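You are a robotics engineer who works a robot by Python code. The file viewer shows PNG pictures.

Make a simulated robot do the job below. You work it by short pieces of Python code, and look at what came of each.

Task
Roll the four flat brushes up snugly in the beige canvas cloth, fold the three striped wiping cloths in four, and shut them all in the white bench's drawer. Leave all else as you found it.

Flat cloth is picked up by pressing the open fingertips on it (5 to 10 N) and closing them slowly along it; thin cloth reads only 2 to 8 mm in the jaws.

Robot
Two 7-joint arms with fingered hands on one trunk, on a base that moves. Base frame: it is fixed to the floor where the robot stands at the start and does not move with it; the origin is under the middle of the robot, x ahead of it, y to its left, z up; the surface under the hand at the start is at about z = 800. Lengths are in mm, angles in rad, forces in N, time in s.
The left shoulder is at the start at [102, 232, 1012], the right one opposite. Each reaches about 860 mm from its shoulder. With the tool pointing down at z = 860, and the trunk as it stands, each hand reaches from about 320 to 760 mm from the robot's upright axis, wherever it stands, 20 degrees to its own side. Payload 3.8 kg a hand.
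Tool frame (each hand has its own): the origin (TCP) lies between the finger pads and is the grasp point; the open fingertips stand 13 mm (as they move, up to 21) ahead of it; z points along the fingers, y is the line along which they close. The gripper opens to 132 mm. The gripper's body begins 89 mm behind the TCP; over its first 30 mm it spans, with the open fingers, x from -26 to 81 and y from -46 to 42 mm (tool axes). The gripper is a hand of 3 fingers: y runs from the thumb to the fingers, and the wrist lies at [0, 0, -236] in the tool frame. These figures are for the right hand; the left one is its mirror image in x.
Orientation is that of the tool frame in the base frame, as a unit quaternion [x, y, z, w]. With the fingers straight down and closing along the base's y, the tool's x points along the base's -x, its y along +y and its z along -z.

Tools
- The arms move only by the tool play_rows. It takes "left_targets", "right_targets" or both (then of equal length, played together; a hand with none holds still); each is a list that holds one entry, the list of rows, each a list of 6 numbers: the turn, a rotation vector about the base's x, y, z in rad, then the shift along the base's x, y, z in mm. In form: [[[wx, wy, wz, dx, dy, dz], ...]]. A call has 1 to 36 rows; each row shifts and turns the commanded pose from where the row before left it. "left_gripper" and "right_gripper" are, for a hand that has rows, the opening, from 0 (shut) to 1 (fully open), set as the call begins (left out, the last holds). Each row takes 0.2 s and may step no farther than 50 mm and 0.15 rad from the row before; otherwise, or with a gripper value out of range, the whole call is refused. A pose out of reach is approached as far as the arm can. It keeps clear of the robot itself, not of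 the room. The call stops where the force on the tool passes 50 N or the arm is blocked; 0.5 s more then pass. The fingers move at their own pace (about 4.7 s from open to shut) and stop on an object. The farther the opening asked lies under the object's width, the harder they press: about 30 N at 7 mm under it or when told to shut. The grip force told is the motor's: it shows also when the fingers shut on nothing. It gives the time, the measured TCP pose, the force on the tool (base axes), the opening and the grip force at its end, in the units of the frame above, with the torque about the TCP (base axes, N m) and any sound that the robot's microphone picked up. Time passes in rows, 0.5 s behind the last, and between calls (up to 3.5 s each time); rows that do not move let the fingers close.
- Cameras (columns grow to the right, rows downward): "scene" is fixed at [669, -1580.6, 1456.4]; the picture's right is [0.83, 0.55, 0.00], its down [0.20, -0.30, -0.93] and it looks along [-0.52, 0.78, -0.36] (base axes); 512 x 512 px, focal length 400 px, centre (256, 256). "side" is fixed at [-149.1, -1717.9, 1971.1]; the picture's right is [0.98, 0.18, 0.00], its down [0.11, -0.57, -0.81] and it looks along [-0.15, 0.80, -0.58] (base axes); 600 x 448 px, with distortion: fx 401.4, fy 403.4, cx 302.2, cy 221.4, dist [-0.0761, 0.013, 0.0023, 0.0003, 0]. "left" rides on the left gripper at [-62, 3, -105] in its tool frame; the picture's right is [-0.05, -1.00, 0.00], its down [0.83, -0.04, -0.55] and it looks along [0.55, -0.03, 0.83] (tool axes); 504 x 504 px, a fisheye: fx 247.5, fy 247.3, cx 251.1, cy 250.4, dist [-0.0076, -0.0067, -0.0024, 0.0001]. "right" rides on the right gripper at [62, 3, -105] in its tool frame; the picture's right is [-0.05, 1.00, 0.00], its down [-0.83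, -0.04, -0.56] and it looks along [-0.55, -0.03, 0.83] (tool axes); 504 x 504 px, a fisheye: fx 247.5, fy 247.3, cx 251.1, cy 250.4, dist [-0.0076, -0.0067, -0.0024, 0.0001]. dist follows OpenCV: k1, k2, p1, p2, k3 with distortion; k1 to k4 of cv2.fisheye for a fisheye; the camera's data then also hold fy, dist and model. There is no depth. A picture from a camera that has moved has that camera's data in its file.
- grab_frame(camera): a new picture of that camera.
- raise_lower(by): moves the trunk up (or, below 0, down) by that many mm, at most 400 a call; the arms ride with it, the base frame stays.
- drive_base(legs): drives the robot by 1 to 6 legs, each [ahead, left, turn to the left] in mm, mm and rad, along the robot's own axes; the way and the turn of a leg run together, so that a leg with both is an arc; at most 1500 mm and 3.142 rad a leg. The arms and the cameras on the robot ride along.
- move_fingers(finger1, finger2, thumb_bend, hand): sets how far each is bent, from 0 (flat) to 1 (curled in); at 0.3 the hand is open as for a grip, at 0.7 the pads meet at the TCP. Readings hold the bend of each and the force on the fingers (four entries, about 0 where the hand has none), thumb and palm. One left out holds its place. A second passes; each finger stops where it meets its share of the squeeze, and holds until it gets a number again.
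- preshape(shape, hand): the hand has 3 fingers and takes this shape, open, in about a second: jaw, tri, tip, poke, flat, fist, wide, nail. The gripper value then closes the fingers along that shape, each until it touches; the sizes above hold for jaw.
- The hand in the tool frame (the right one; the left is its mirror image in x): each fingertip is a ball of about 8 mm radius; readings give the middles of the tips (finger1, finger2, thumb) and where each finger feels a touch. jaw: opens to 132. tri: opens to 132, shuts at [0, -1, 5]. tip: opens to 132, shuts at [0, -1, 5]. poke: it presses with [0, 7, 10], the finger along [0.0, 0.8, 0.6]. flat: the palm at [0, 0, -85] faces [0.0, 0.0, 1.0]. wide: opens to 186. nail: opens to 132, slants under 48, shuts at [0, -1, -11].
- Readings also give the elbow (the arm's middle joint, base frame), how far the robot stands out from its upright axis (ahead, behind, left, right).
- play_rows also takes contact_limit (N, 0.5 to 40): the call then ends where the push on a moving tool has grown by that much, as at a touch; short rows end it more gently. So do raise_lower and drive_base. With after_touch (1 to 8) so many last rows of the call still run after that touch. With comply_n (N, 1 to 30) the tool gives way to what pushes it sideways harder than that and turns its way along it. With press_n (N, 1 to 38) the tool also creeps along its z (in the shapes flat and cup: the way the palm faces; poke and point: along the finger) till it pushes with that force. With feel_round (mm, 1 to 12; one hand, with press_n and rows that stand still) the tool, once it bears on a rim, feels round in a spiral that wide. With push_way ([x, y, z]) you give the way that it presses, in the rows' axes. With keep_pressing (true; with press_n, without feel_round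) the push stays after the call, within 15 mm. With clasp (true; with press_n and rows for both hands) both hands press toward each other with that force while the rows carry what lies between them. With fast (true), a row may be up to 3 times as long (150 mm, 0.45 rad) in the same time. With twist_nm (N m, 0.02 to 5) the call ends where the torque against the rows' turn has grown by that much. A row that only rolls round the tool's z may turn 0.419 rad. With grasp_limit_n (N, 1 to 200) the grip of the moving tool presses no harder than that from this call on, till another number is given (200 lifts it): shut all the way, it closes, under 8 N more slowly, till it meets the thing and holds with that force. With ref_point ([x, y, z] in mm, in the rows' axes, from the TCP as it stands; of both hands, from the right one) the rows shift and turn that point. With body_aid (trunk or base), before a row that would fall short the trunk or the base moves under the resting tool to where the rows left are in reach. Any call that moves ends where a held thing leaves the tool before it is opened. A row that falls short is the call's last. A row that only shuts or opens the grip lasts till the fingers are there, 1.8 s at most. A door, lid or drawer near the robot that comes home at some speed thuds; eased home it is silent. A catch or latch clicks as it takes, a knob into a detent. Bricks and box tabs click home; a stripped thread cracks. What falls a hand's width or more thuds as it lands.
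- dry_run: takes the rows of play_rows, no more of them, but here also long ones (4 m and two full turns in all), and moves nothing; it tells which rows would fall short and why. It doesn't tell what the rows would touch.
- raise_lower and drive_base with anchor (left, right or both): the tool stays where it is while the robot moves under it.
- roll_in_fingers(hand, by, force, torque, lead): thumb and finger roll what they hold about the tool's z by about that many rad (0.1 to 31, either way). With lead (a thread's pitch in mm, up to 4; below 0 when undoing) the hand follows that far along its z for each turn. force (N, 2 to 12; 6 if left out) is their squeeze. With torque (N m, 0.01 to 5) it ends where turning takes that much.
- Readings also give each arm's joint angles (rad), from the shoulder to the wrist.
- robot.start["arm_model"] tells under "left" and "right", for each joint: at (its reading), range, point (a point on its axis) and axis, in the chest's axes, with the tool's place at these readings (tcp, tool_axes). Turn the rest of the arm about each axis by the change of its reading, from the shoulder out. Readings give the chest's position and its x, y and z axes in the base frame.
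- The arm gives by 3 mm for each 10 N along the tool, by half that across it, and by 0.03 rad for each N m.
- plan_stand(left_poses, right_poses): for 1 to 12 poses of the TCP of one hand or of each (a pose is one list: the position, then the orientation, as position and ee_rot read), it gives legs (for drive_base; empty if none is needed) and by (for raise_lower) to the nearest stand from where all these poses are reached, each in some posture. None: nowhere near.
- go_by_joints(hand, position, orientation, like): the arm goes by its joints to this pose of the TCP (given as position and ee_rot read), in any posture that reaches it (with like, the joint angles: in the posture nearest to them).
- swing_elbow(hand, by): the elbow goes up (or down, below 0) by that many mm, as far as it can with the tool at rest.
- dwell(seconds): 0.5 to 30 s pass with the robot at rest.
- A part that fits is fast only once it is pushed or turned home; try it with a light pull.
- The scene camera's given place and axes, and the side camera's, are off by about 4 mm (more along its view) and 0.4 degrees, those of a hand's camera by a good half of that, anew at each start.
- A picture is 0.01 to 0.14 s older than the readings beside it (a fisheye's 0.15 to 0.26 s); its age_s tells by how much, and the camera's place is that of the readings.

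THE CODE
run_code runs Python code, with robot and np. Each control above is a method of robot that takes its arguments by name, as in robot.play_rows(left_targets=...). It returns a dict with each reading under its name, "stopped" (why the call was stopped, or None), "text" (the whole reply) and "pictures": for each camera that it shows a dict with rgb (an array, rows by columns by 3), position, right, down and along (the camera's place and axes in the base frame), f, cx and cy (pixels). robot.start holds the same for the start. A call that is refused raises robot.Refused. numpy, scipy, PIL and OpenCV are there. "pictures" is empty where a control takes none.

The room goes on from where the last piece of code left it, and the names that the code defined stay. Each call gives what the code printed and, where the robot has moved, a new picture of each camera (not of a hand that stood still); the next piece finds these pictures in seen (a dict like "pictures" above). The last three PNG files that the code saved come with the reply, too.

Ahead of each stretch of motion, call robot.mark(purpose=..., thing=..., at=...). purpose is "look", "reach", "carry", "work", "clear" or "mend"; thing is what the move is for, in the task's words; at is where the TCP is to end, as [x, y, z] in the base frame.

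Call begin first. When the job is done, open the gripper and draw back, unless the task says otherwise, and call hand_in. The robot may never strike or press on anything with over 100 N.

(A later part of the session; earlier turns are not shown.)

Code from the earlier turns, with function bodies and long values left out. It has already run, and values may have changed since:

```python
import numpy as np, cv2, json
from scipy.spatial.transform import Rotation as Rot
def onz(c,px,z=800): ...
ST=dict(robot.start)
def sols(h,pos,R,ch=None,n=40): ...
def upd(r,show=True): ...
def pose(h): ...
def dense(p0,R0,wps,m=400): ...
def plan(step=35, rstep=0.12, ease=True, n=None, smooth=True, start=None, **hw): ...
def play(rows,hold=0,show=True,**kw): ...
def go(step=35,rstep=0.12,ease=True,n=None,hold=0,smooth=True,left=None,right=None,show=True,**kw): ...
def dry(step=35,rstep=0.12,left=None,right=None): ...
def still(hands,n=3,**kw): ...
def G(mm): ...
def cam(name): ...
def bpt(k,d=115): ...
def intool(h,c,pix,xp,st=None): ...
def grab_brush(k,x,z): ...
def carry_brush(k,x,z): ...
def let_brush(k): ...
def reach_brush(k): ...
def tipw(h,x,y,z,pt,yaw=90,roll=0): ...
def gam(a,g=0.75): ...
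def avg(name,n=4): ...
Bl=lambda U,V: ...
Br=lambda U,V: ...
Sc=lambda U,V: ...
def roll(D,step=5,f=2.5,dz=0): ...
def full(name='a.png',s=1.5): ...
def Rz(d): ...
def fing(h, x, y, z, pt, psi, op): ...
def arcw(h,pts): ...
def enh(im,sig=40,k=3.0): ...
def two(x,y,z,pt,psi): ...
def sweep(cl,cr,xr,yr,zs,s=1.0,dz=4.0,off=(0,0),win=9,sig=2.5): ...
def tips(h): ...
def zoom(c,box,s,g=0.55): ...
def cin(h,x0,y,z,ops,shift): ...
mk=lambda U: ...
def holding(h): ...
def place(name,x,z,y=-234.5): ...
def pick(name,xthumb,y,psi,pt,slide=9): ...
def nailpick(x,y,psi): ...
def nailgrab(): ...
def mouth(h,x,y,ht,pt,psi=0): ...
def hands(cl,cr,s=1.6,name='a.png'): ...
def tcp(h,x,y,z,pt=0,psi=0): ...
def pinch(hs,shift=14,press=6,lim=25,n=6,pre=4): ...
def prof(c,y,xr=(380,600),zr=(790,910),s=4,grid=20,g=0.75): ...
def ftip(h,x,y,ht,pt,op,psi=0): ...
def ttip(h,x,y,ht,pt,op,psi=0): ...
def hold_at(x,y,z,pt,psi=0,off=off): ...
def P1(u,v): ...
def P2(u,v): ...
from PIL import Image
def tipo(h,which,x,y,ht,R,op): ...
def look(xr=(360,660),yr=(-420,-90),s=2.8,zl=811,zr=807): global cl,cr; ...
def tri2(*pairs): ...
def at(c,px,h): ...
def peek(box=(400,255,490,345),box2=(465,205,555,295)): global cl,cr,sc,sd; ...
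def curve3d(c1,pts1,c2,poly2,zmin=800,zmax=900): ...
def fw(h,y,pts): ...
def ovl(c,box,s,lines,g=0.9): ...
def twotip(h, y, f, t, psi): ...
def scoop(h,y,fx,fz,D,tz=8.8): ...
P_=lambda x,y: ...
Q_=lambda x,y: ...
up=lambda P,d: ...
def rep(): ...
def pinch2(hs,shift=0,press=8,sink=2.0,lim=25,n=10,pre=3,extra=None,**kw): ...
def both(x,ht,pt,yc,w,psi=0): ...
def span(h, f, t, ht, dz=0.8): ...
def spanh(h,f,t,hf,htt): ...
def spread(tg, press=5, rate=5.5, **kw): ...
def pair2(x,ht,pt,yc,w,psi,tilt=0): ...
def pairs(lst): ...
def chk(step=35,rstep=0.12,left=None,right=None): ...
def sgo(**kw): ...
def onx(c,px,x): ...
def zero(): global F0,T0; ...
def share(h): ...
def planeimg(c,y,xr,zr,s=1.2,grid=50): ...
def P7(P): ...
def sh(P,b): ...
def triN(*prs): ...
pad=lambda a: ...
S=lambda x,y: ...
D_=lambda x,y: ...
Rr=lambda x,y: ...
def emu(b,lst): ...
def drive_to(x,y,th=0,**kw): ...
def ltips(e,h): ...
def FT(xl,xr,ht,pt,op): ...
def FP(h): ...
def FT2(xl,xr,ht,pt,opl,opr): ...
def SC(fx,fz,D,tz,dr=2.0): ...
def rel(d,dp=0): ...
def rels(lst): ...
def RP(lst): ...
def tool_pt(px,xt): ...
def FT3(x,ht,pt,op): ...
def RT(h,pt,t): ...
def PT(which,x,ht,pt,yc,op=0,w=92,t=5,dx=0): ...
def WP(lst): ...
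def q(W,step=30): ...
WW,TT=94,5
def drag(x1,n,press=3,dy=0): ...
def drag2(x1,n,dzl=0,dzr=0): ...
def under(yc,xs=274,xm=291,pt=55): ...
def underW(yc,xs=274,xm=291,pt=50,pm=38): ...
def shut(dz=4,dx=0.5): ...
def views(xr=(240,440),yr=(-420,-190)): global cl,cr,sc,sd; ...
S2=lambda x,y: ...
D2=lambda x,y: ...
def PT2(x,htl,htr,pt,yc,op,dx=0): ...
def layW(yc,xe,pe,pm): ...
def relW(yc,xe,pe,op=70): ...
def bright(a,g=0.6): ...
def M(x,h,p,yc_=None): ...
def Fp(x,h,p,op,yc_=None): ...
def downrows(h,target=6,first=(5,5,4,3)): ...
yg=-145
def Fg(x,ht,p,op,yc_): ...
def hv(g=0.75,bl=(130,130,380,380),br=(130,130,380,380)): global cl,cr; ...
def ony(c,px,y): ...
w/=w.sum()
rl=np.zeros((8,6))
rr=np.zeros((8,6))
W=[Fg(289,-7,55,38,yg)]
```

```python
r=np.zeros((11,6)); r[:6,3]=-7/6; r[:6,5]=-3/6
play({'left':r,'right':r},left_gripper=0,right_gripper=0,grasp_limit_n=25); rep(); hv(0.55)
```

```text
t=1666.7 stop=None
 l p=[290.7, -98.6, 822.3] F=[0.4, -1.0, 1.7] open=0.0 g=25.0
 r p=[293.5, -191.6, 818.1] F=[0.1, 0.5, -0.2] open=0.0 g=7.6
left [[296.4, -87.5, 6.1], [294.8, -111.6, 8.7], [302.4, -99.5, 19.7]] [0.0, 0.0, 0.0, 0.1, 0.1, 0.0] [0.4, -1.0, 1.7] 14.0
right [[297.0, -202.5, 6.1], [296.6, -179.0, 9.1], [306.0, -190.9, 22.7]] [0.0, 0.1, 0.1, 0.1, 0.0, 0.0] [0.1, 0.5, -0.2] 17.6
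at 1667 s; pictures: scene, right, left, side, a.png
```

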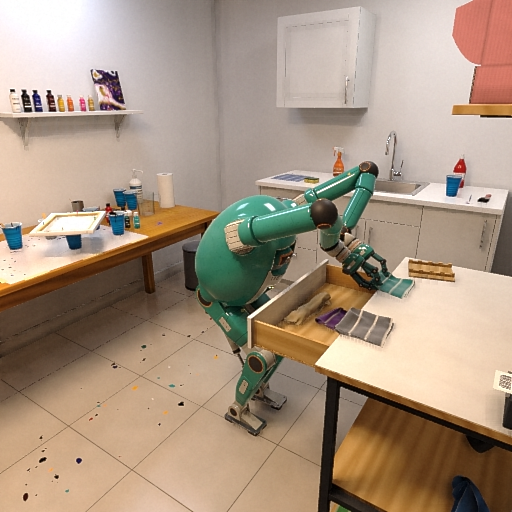

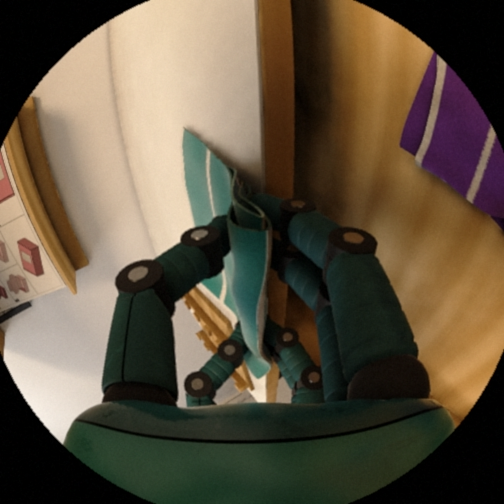

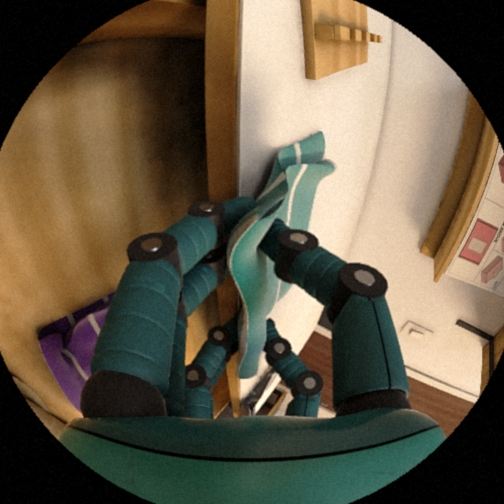

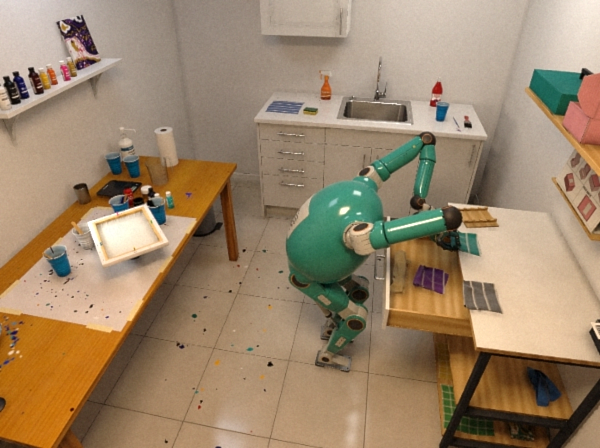

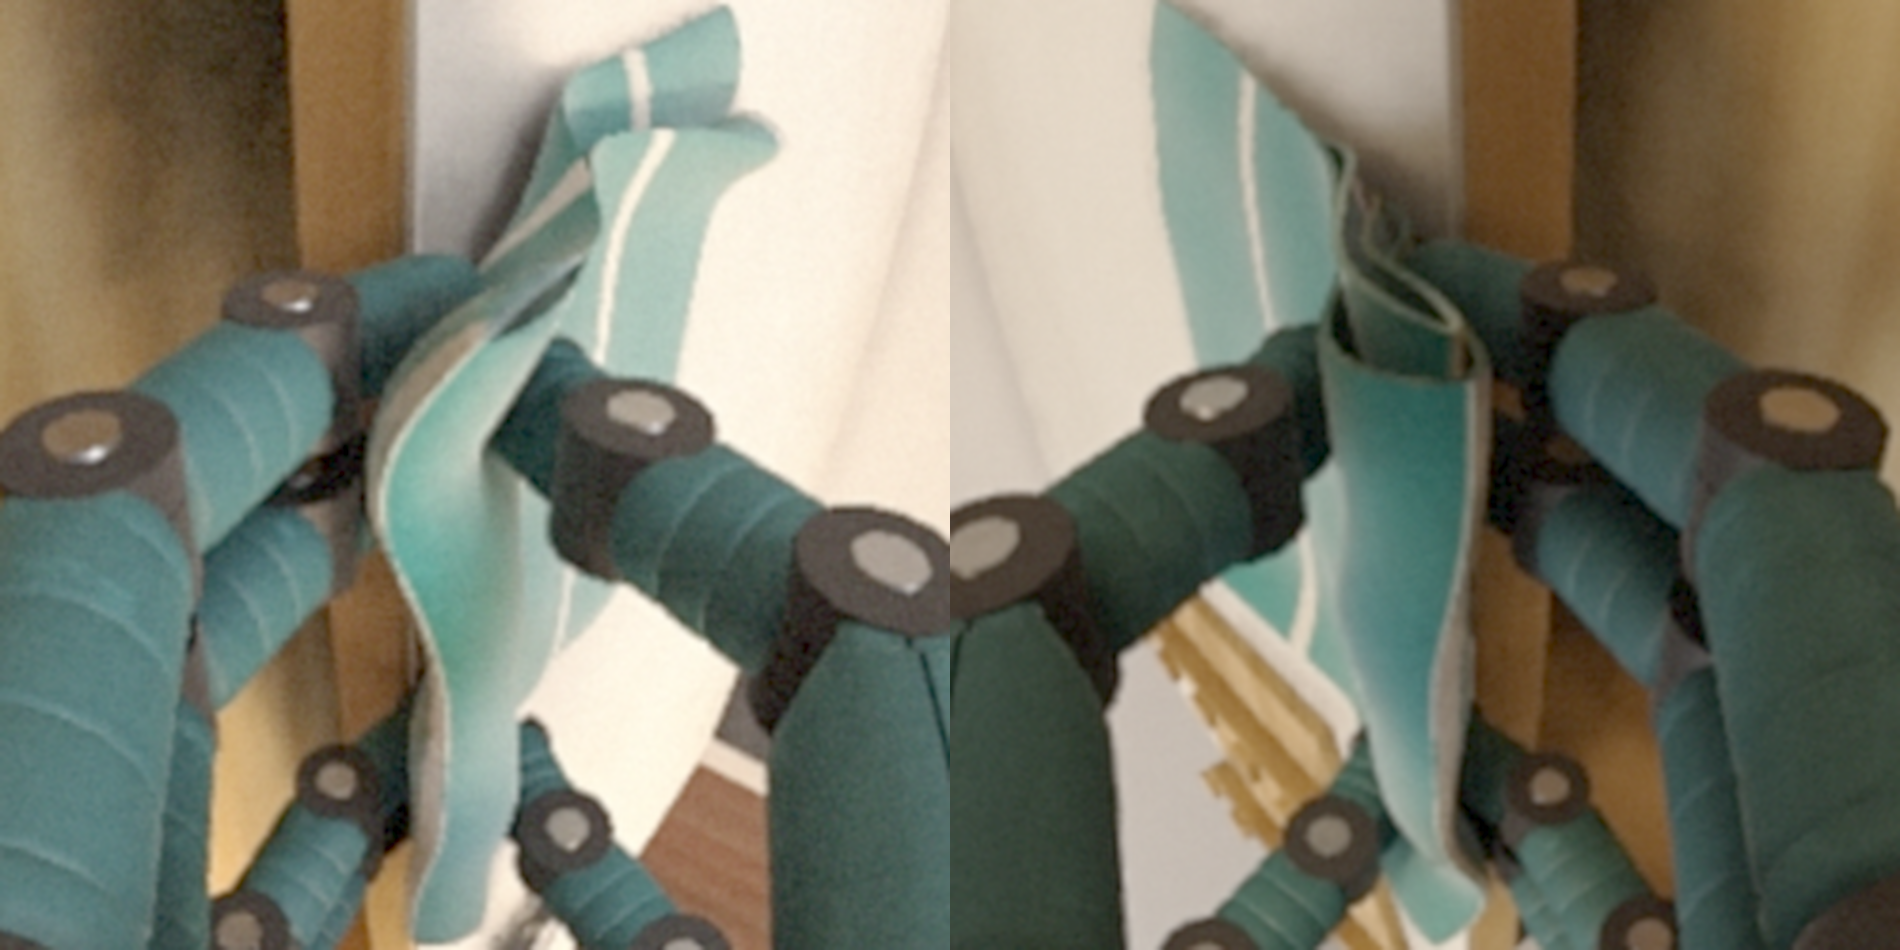

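```python
ys=-113
def Mh(x,ht,p,y): return PT('m',x,ht,p,y,0,WW,TT)
W1=[Mh(295,40,47,yg),Mh(284,72,39,yg+3)]
W2=[Mh(254,92,35,-132),Mh(226,80,32,-121),Mh(236,40,33,ys-2),Mh(266,4,38,ys),Mh(282,-10,44,ys)]
W3=[M(281,106,44,ys),M(246,99,38,ys),M(206,80,34,ys),M(180,52,35,ys),M(168,21,38,ys)]
print(q(W1+W2+W3,25))
robot.mark(purpose='carry',thing='green striped wiping cloth',at=W3[-1]['right'][0].round().tolist())
sgo(**WP(W1),step=14); rep(); hv(0.6,(130,90,380,340),(130,90,380,340))
sd=avg('side',3); sc=avg('scene',3)
Image.fromarray(np.hstack([zoom(sc,(355,245,425,305),13,0.7),zoom(sd,(430,205,490,265),13,0.7)])).save('b.png')
```

```text
(False, 'left hand would fall short: row 7, 8, 13, 14, 15, 16, 17, 18, 19 (row 7: joint 1, 4 at its end (1 is at the shoulder); short by 19.0 mm and 0.0 r')
t=1668.5 stop=None
 l p=[277.5, -95.6, 881.9] F=[-0.1, -1.5, 0.6] open=0.0 g=24.6
 r p=[280.9, -189.0, 878.6] F=[0.0, 1.2, -0.2] open=0.0 g=21.5
left [[280.4, -84.6, 65.3], [279.3, -108.6, 69.8], [290.0, -96.5, 76.7]] [0.0, 0.1, 0.0, 0.0, 0.1, 0.1] [-0.1, -1.5, 0.6] 13.7
right [[279.7, -200.4, 66.2], [280.9, -176.5, 67.7], [293.6, -188.2, 80.1]] [0.0, 0.1, 0.0, 0.0, 0.0, 0.1] [0.0, 1.2, -0.2] 18.6
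at 1668 s; pictures: scene, right, left, side, a.png, b.png
```

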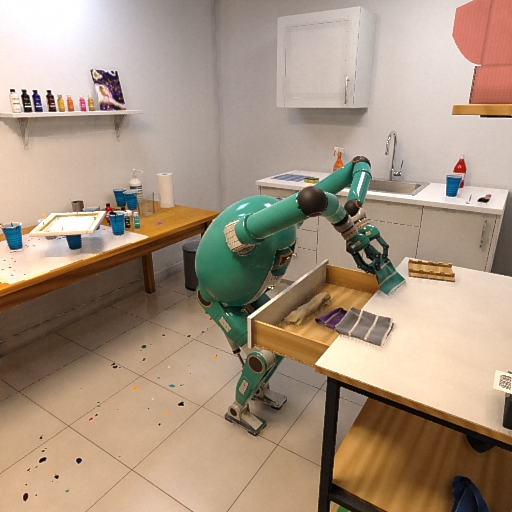

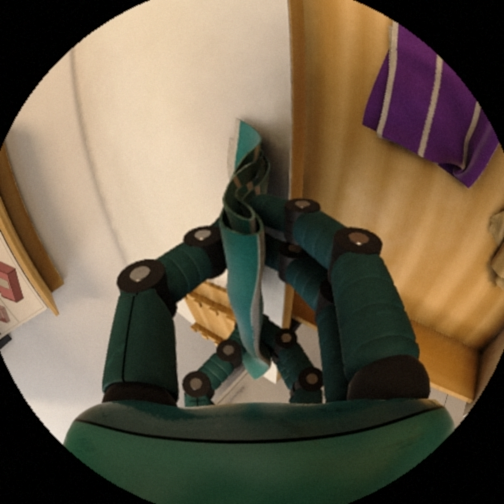

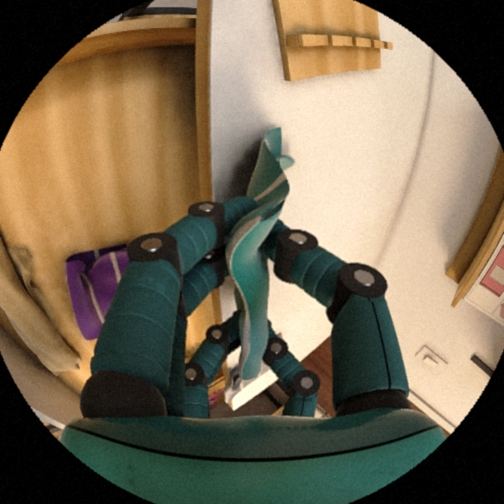

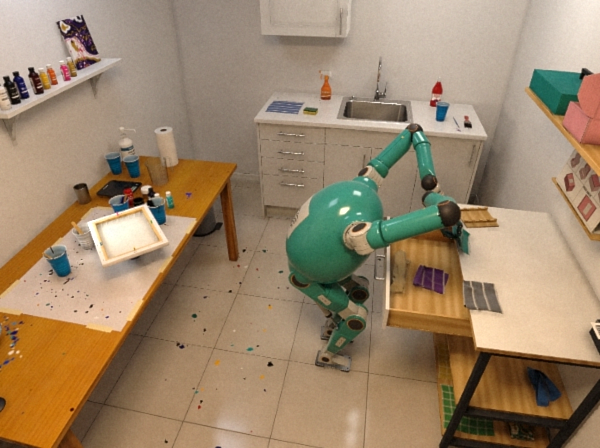

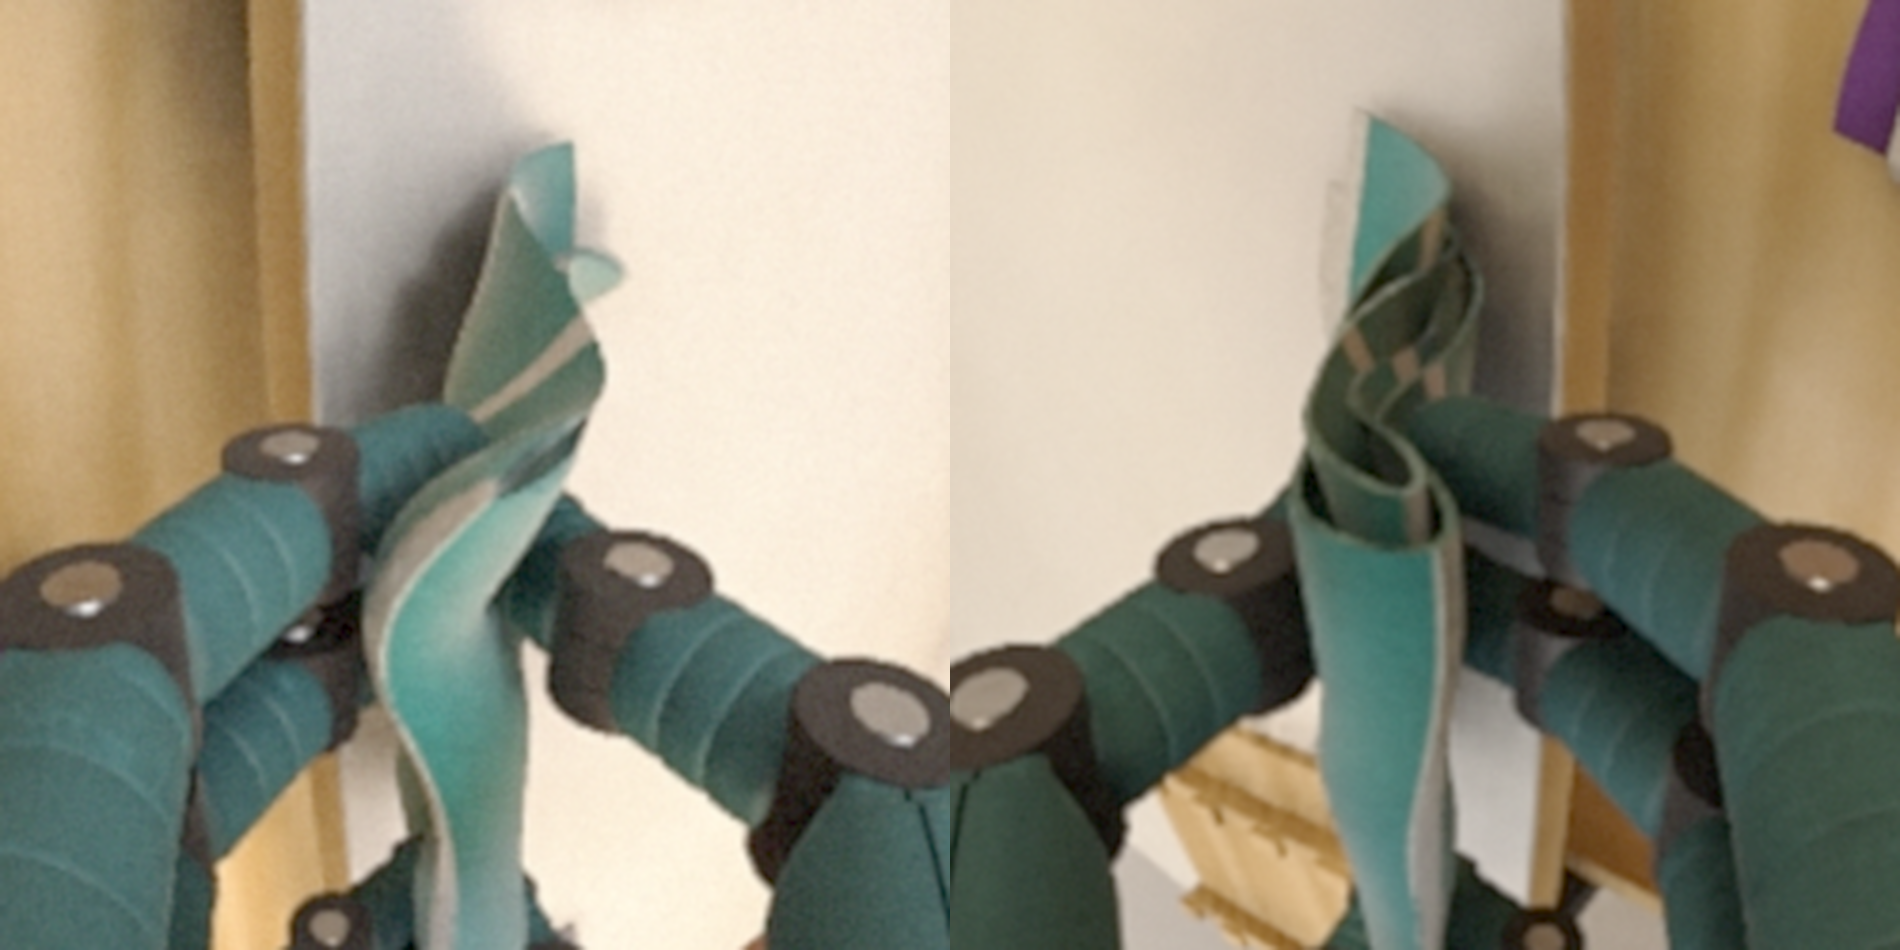

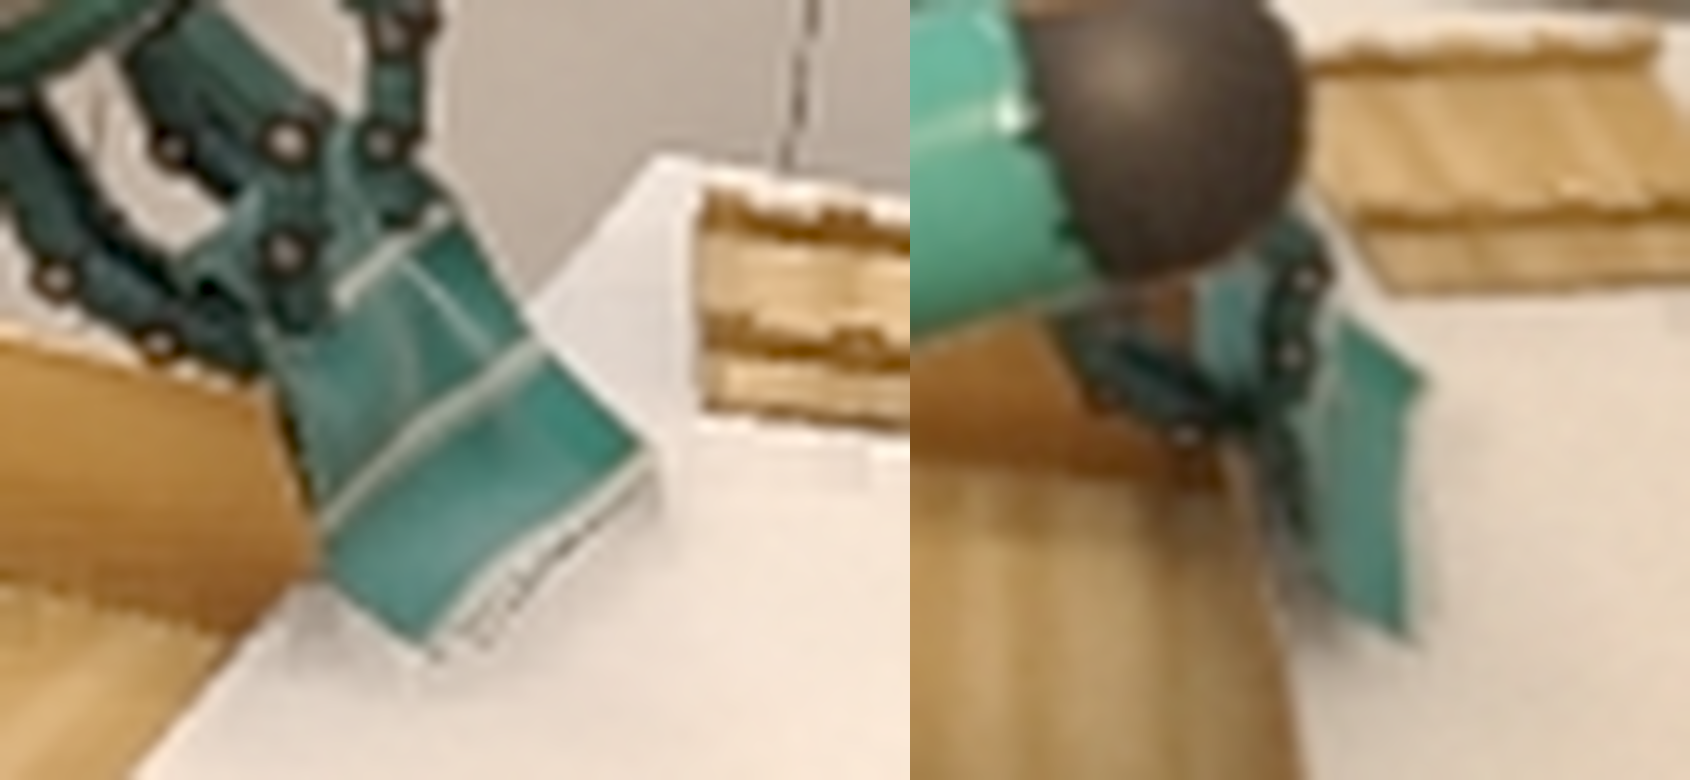

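```python
def sh(W,d): return [{h:(w[h][0]+np.array(d,float),w[h][1]) for h in w} for w in W]
W2=[Mh(232,40,33,ys-6),Mh(266,4,38,ys),Mh(282,-10,44,ys)]
W4=[Fp(146,16,33,26,ys),Fp(128,16,28,50,ys),Fp(122,50,22,50,ys),Fp(140,130,22,50,ys)]
for d in (60,75,90,105): print(d,q(sh(W2+W3+W4,(d,0,0)),22))
```

```text
60 (True, '')
75 (True, '')
90 (True, '')
105 (True, '')
at 1668 s; pictures: scene, side
```

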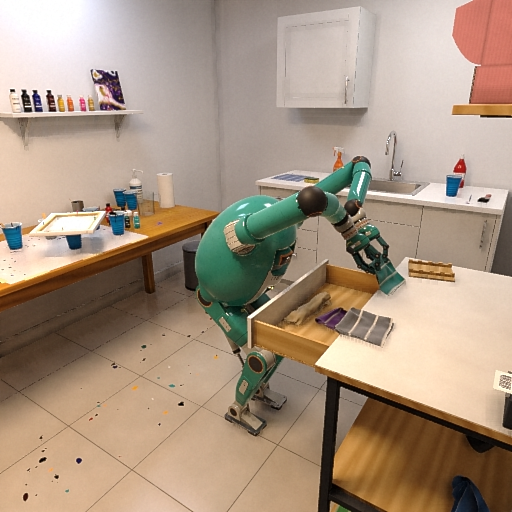

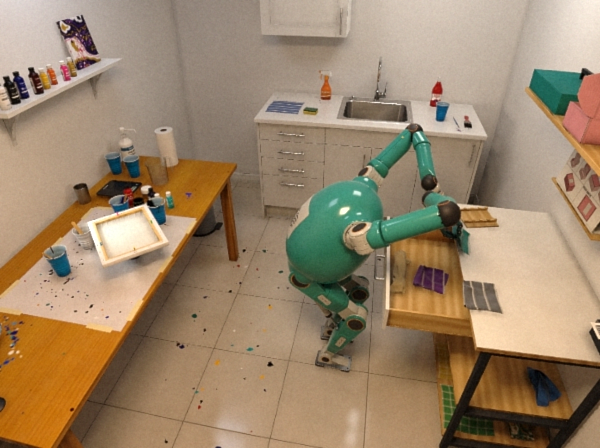

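```python
upd(robot.drive_base(legs=[[-78,0,-0.004]])); print(ST['robot x, y, heading']); rep()
for h in('left','right'): print(h,Rot.from_matrix(pose(h)[1]@RT(h,39,TT).T).as_rotvec().round(3))
hv(0.6,(130,90,380,340),(130,90,380,340))
sd=avg('side',3); sc=avg('scene',3)
Image.fromarray(np.hstack([zoom(sc,(330,245,410,315),12,0.7),zoom(sd,(410,205,480,275),12,0.7)])).save('b.png')
```

```text
t=1670.0 stop=None
 l p=[201.5, -97.7, 881.5] F=[0.5, -2.6, 0.7] open=0.0 g=25.5
 r p=[204.8, -191.5, 878.2] F=[0.0, 2.0, -0.4] open=0.0 g=25.0
[-305.6, -241.5, -0.004]
left [[204.5, -86.7, 64.9], [203.2, -110.7, 69.4], [214.0, -98.7, 76.3]] [0.1, 0.0, 0.0, 0.0, 0.1, 0.1] [0.5, -2.6, 0.7] 13.7
right [[203.6, -202.9, 65.8], [204.8, -179.0, 67.3], [217.5, -190.7, 79.7]] [0.0, 0.1, 0.1, 0.0, 0.1, 0.1] [0.0, 2.0, -0.4] 18.6
left [-0.004  0.004 -0.008]
right [-0.007 -0.007  0.   ]
at 1673 s; pictures: scene, right, left, side, a.png, b.png
```

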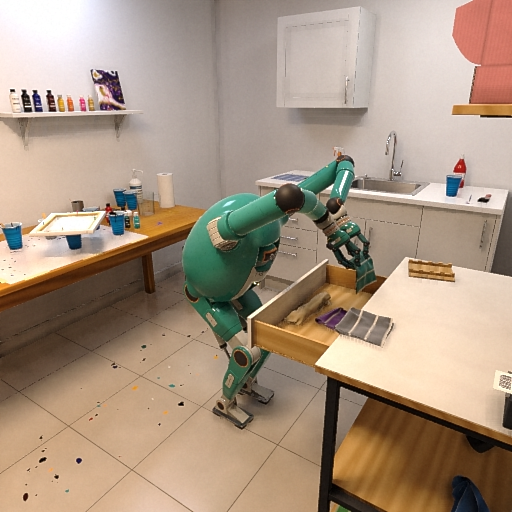

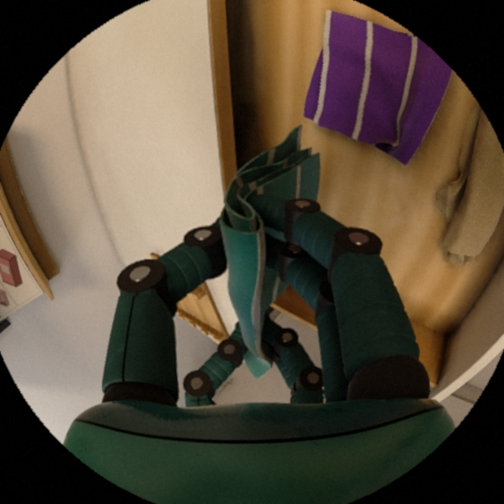

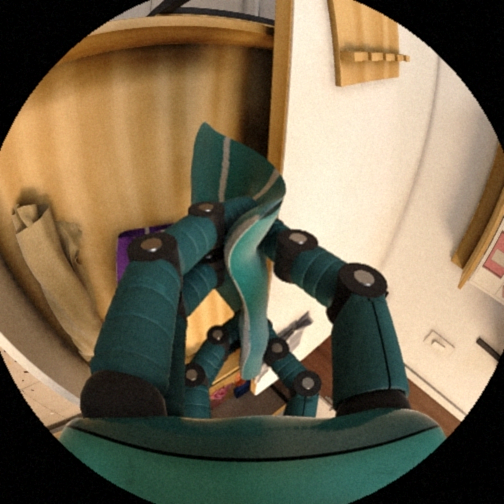

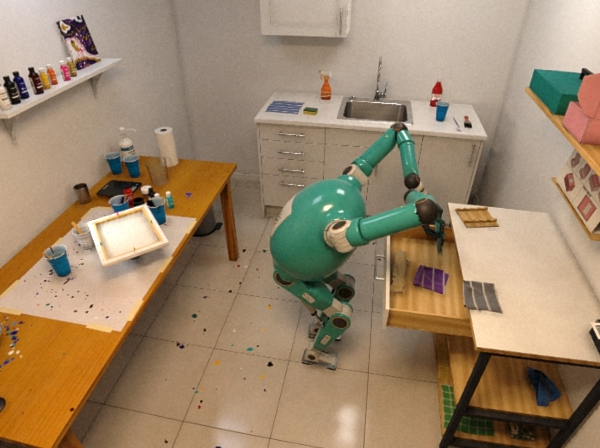

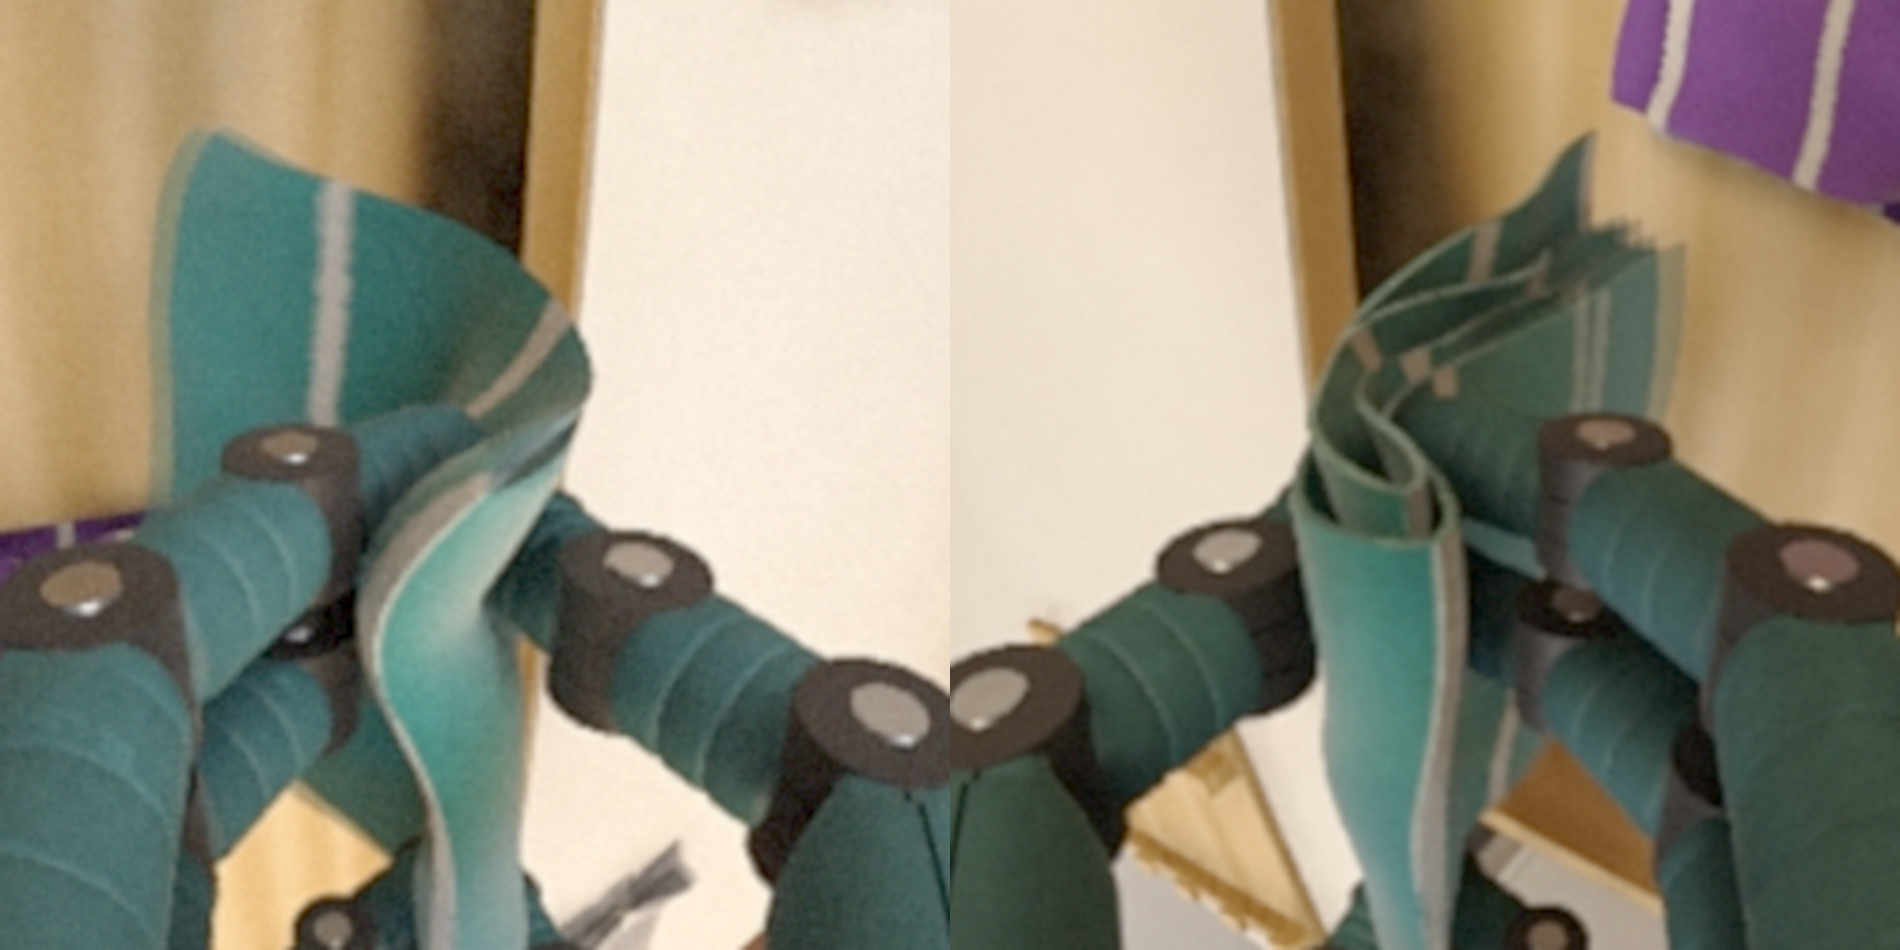

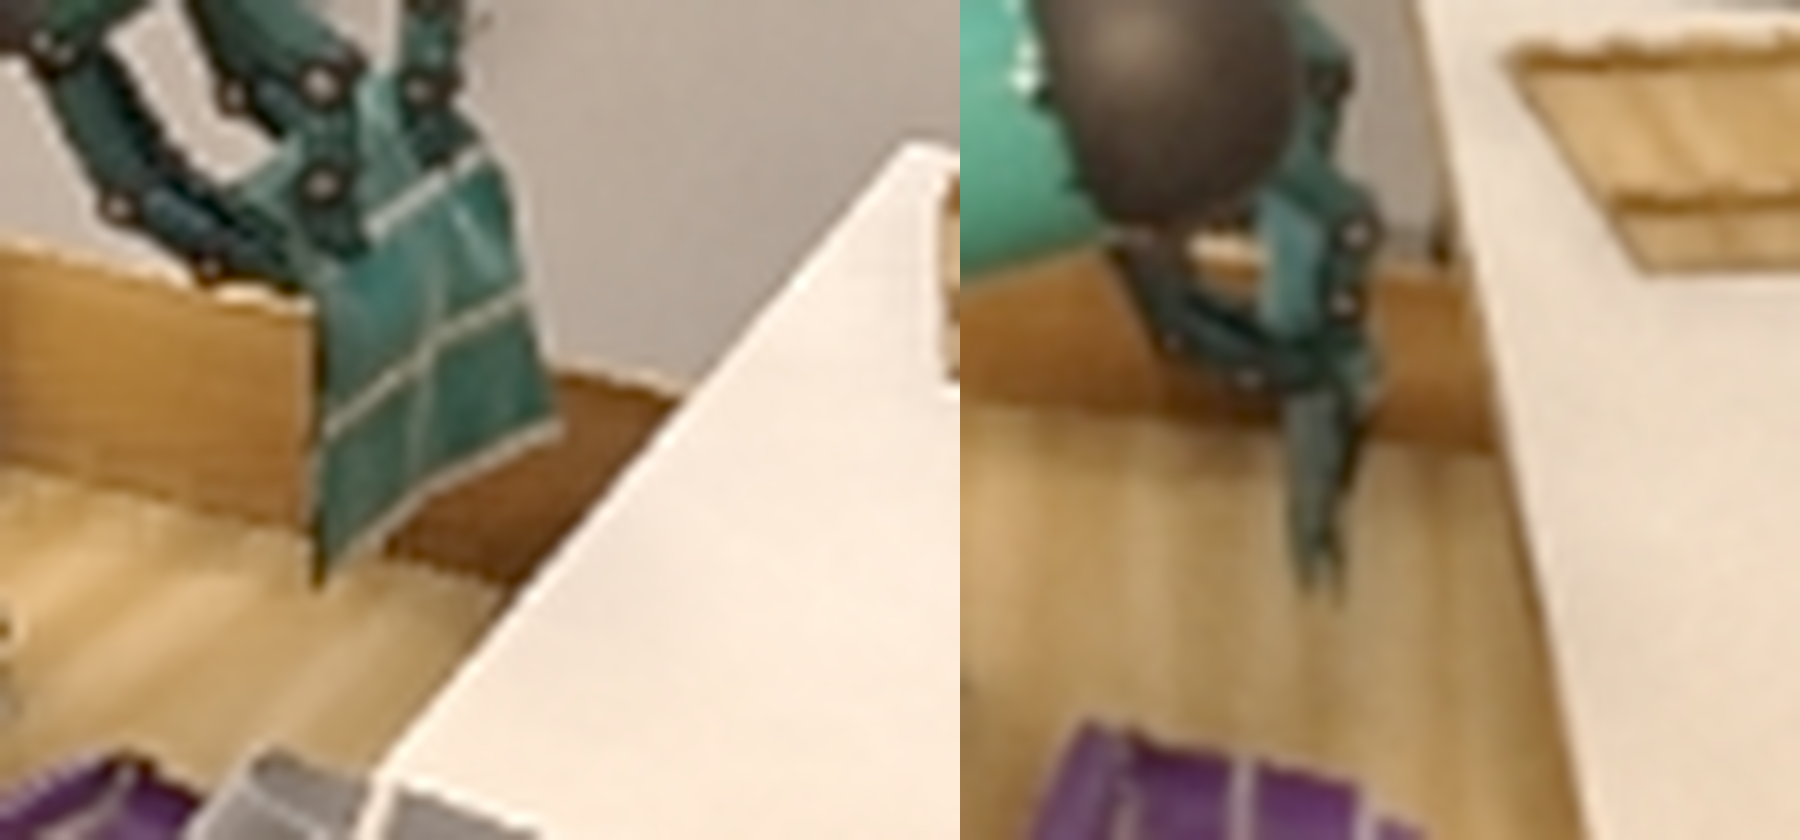

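```python
print(triN((sc,(356.5,293.7),0),(sd,(440.4,254.6),0)))
WW=92.5
W2=[Mh(236,40,39,-126),Mh(266,8,41,ys-2),Mh(282,-9,44,ys)]
W3=[M(281,106,44,ys),M(246,99,40,ys),M(206,80,37,ys),M(180,52,37,ys),M(168,21,38,ys)]
W4=[Fp(146,16,33,26,ys),Fp(128,16,28,50,ys),Fp(122,50,22,50,ys),Fp(140,130,22,50,ys)]
r=q(W2+W3+W4,18); print(r); assert r[0]
sgo(**WP(W2),step=16); rep(); cl=avg('left',2); cr=avg('right',2); hands(cl,cr)
sd=avg('side',3); sc=avg('scene',3)
Image.fromarray(np.hstack([zoom(sc,(330,245,410,315),12,0.7),zoom(sd,(410,215,480,285),12,0.7)])).save('b.png')
```

```text
(array([ 226.6, -216.1,  773.3]), [1.1, 1.1])
(True, '')
t=1675.3 stop=None
 l p=[274.8, -66.6, 800.9] F=[-0.4, -0.1, 0.7] open=0.0 g=25.3
 r p=[277.9, -159.6, 796.8] F=[0.0, -0.3, -0.3] open=0.0 g=24.9
left [[278.6, -55.5, -15.6], [277.2, -79.6, -11.4], [287.1, -67.5, -3.4]] [0.1, 0.0, 0.0, 0.0, 0.0, 0.0] [-0.4, -0.1, 0.7] 13.7
right [[277.4, -171.0, -15.7], [279.4, -147.1, -12.7], [290.2, -158.9, -0.8]] [0.0, 0.1, 0.0, 0.1, 0.0, 0.0] [0.0, -0.3, -0.3] 17.9
at 1676 s; pictures: scene, right, left, side, a.png, b.png
```

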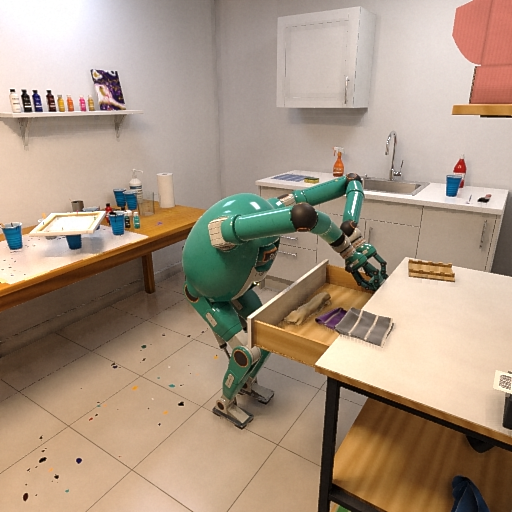

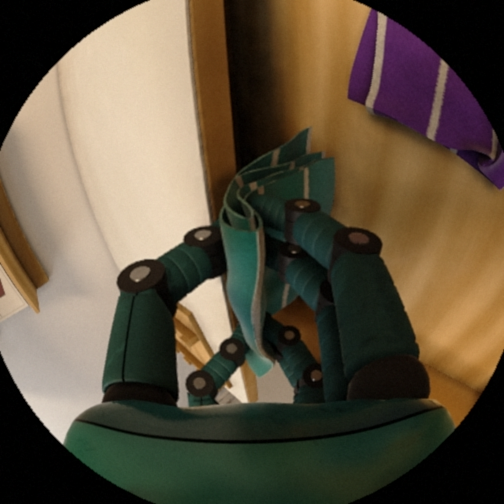

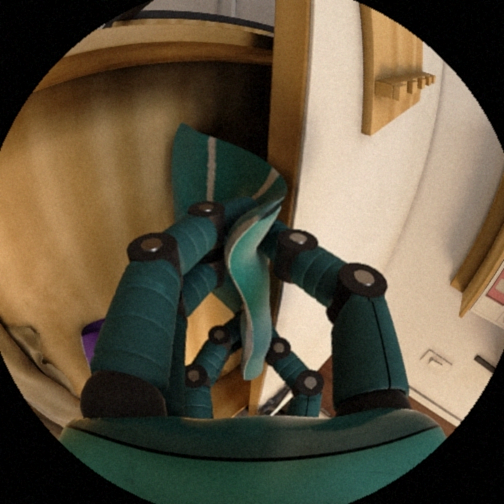

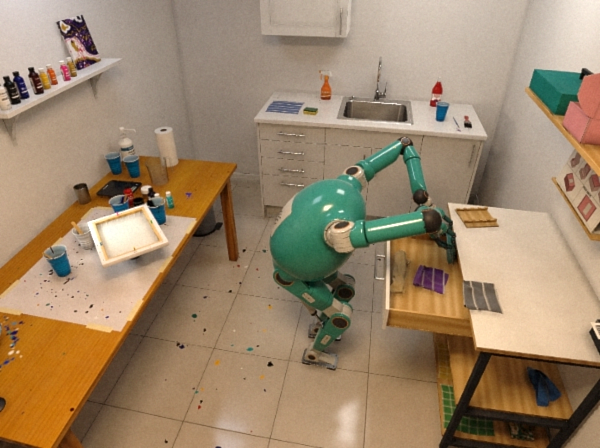

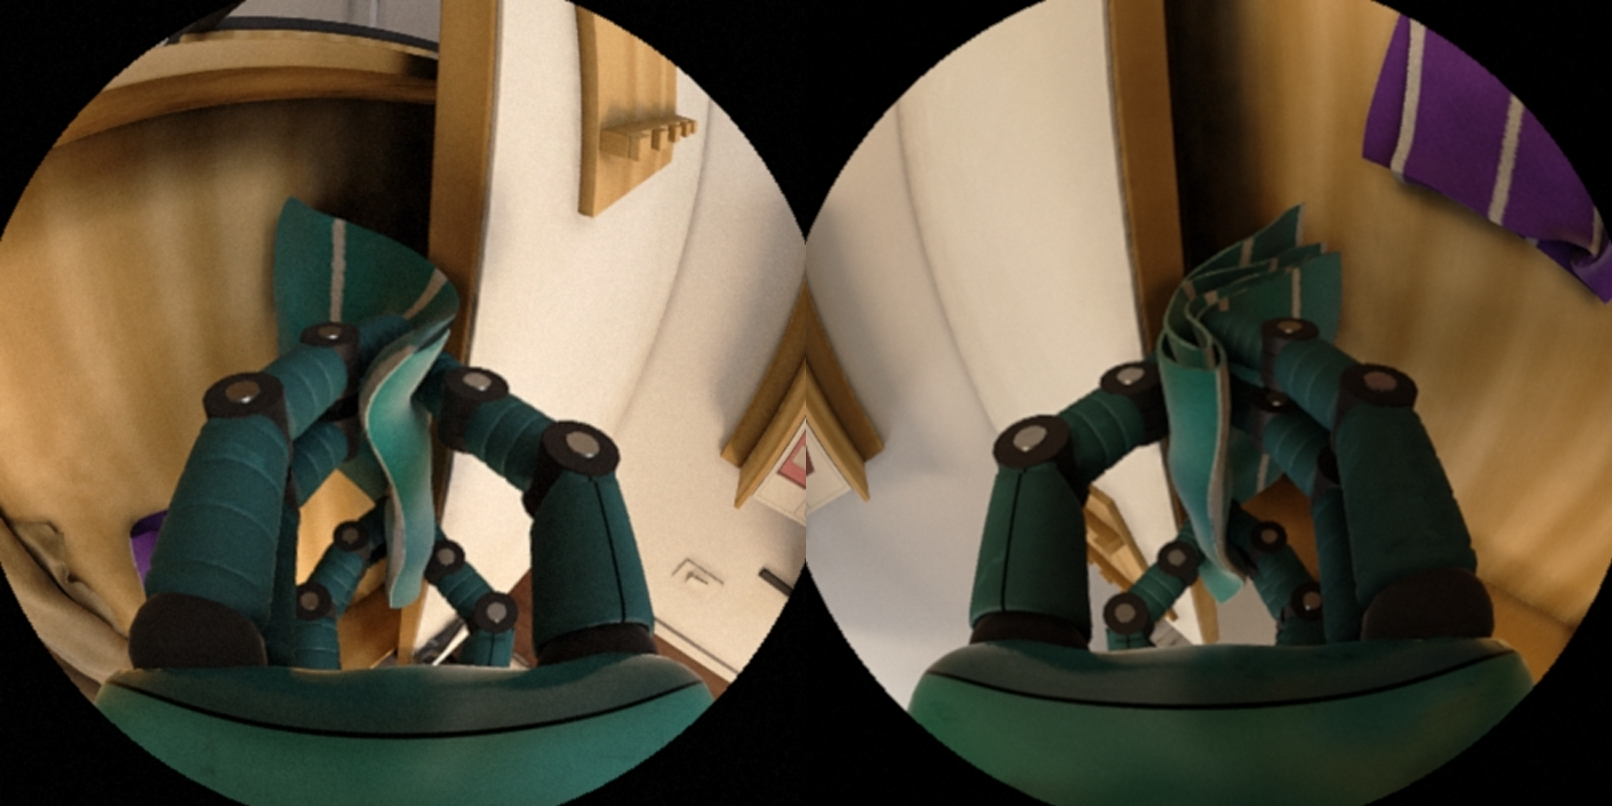

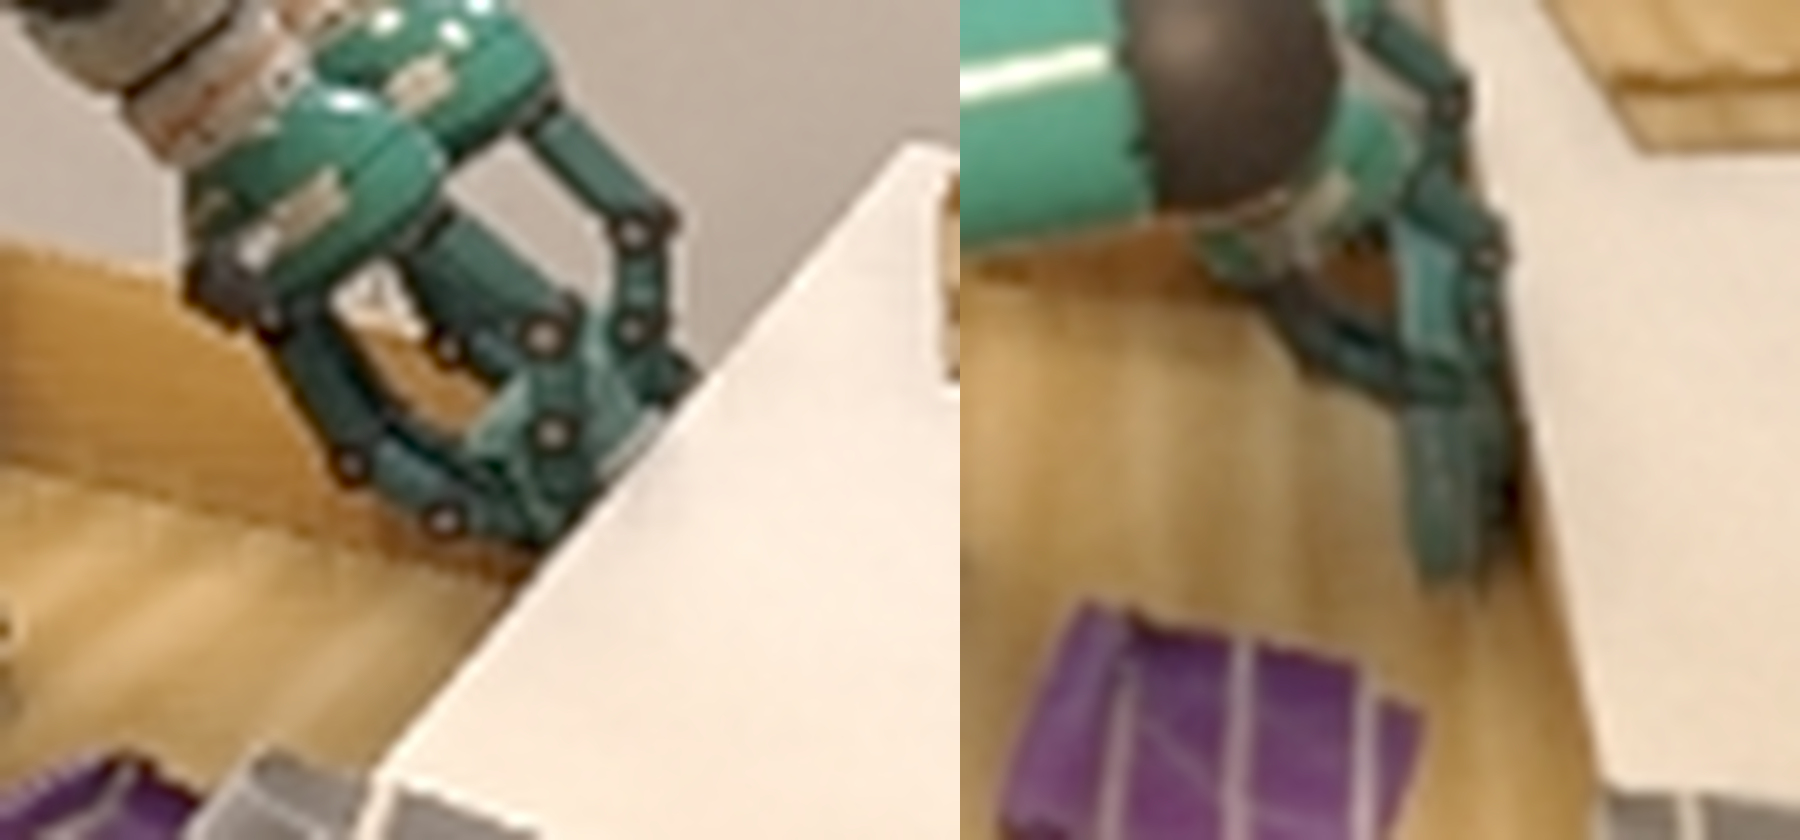

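```python
print([onz(cl,uv,761).round(0) for uv in ((200,42),(120,48),(260,45))],[onz(cl,uv,668).round(0) for uv in ((200,62),(120,69))],cl['position'])
W3=[M(280,97,44,ys),M(248,92,40,ys),M(210,76,37,ys),M(182,50,37,ys),M(169,21,37,ys)]
sgo(**WP(W3),step=13); rep()
cl=avg('left',3); cr=avg('right',3)
Image.fromarray(np.hstack([bright(zoom(cl,(160,100,400,360),4.0,0.6),0.65),bright(zoom(cr,(130,100,370,360),4.0,0.6),0.7)])).save('a.png')
sd=avg('side',3); Image.fromarray(zoom(sd,(390,225,470,305),11,0.7)).save('b.png')
```

```text
[array([273.,  28., 761.]), array([234.,  26., 761.]), array([313.,  31., 761.])] [array([333.,  28., 668.]), array([260.,  26., 668.])] [203.    4.7 870.7]
t=1680.2 stop=None
 l p=[163.7, -66.4, 694.0] F=[-0.4, -1.2, 0.6] open=0.0 g=24.9
 r p=[165.6, -159.3, 690.1] F=[0.1, 0.4, -0.1] open=0.0 g=24.4
left [[166.3, -55.4, -122.6], [165.3, -79.4, -118.1], [176.2, -67.3, -111.5]] [0.0, 0.0, 0.0, 0.1, 0.0, 0.1] [-0.4, -1.2, 0.6] 13.7
right [[164.0, -170.6, -122.3], [166.3, -146.8, -119.5], [177.8, -158.5, -109.8]] [0.0, 0.0, 0.0, 0.1, 0.0, 0.0] [0.1, 0.4, -0.1] 16.9
at 1680 s; pictures: scene, right, left, side, a.png, b.png
```

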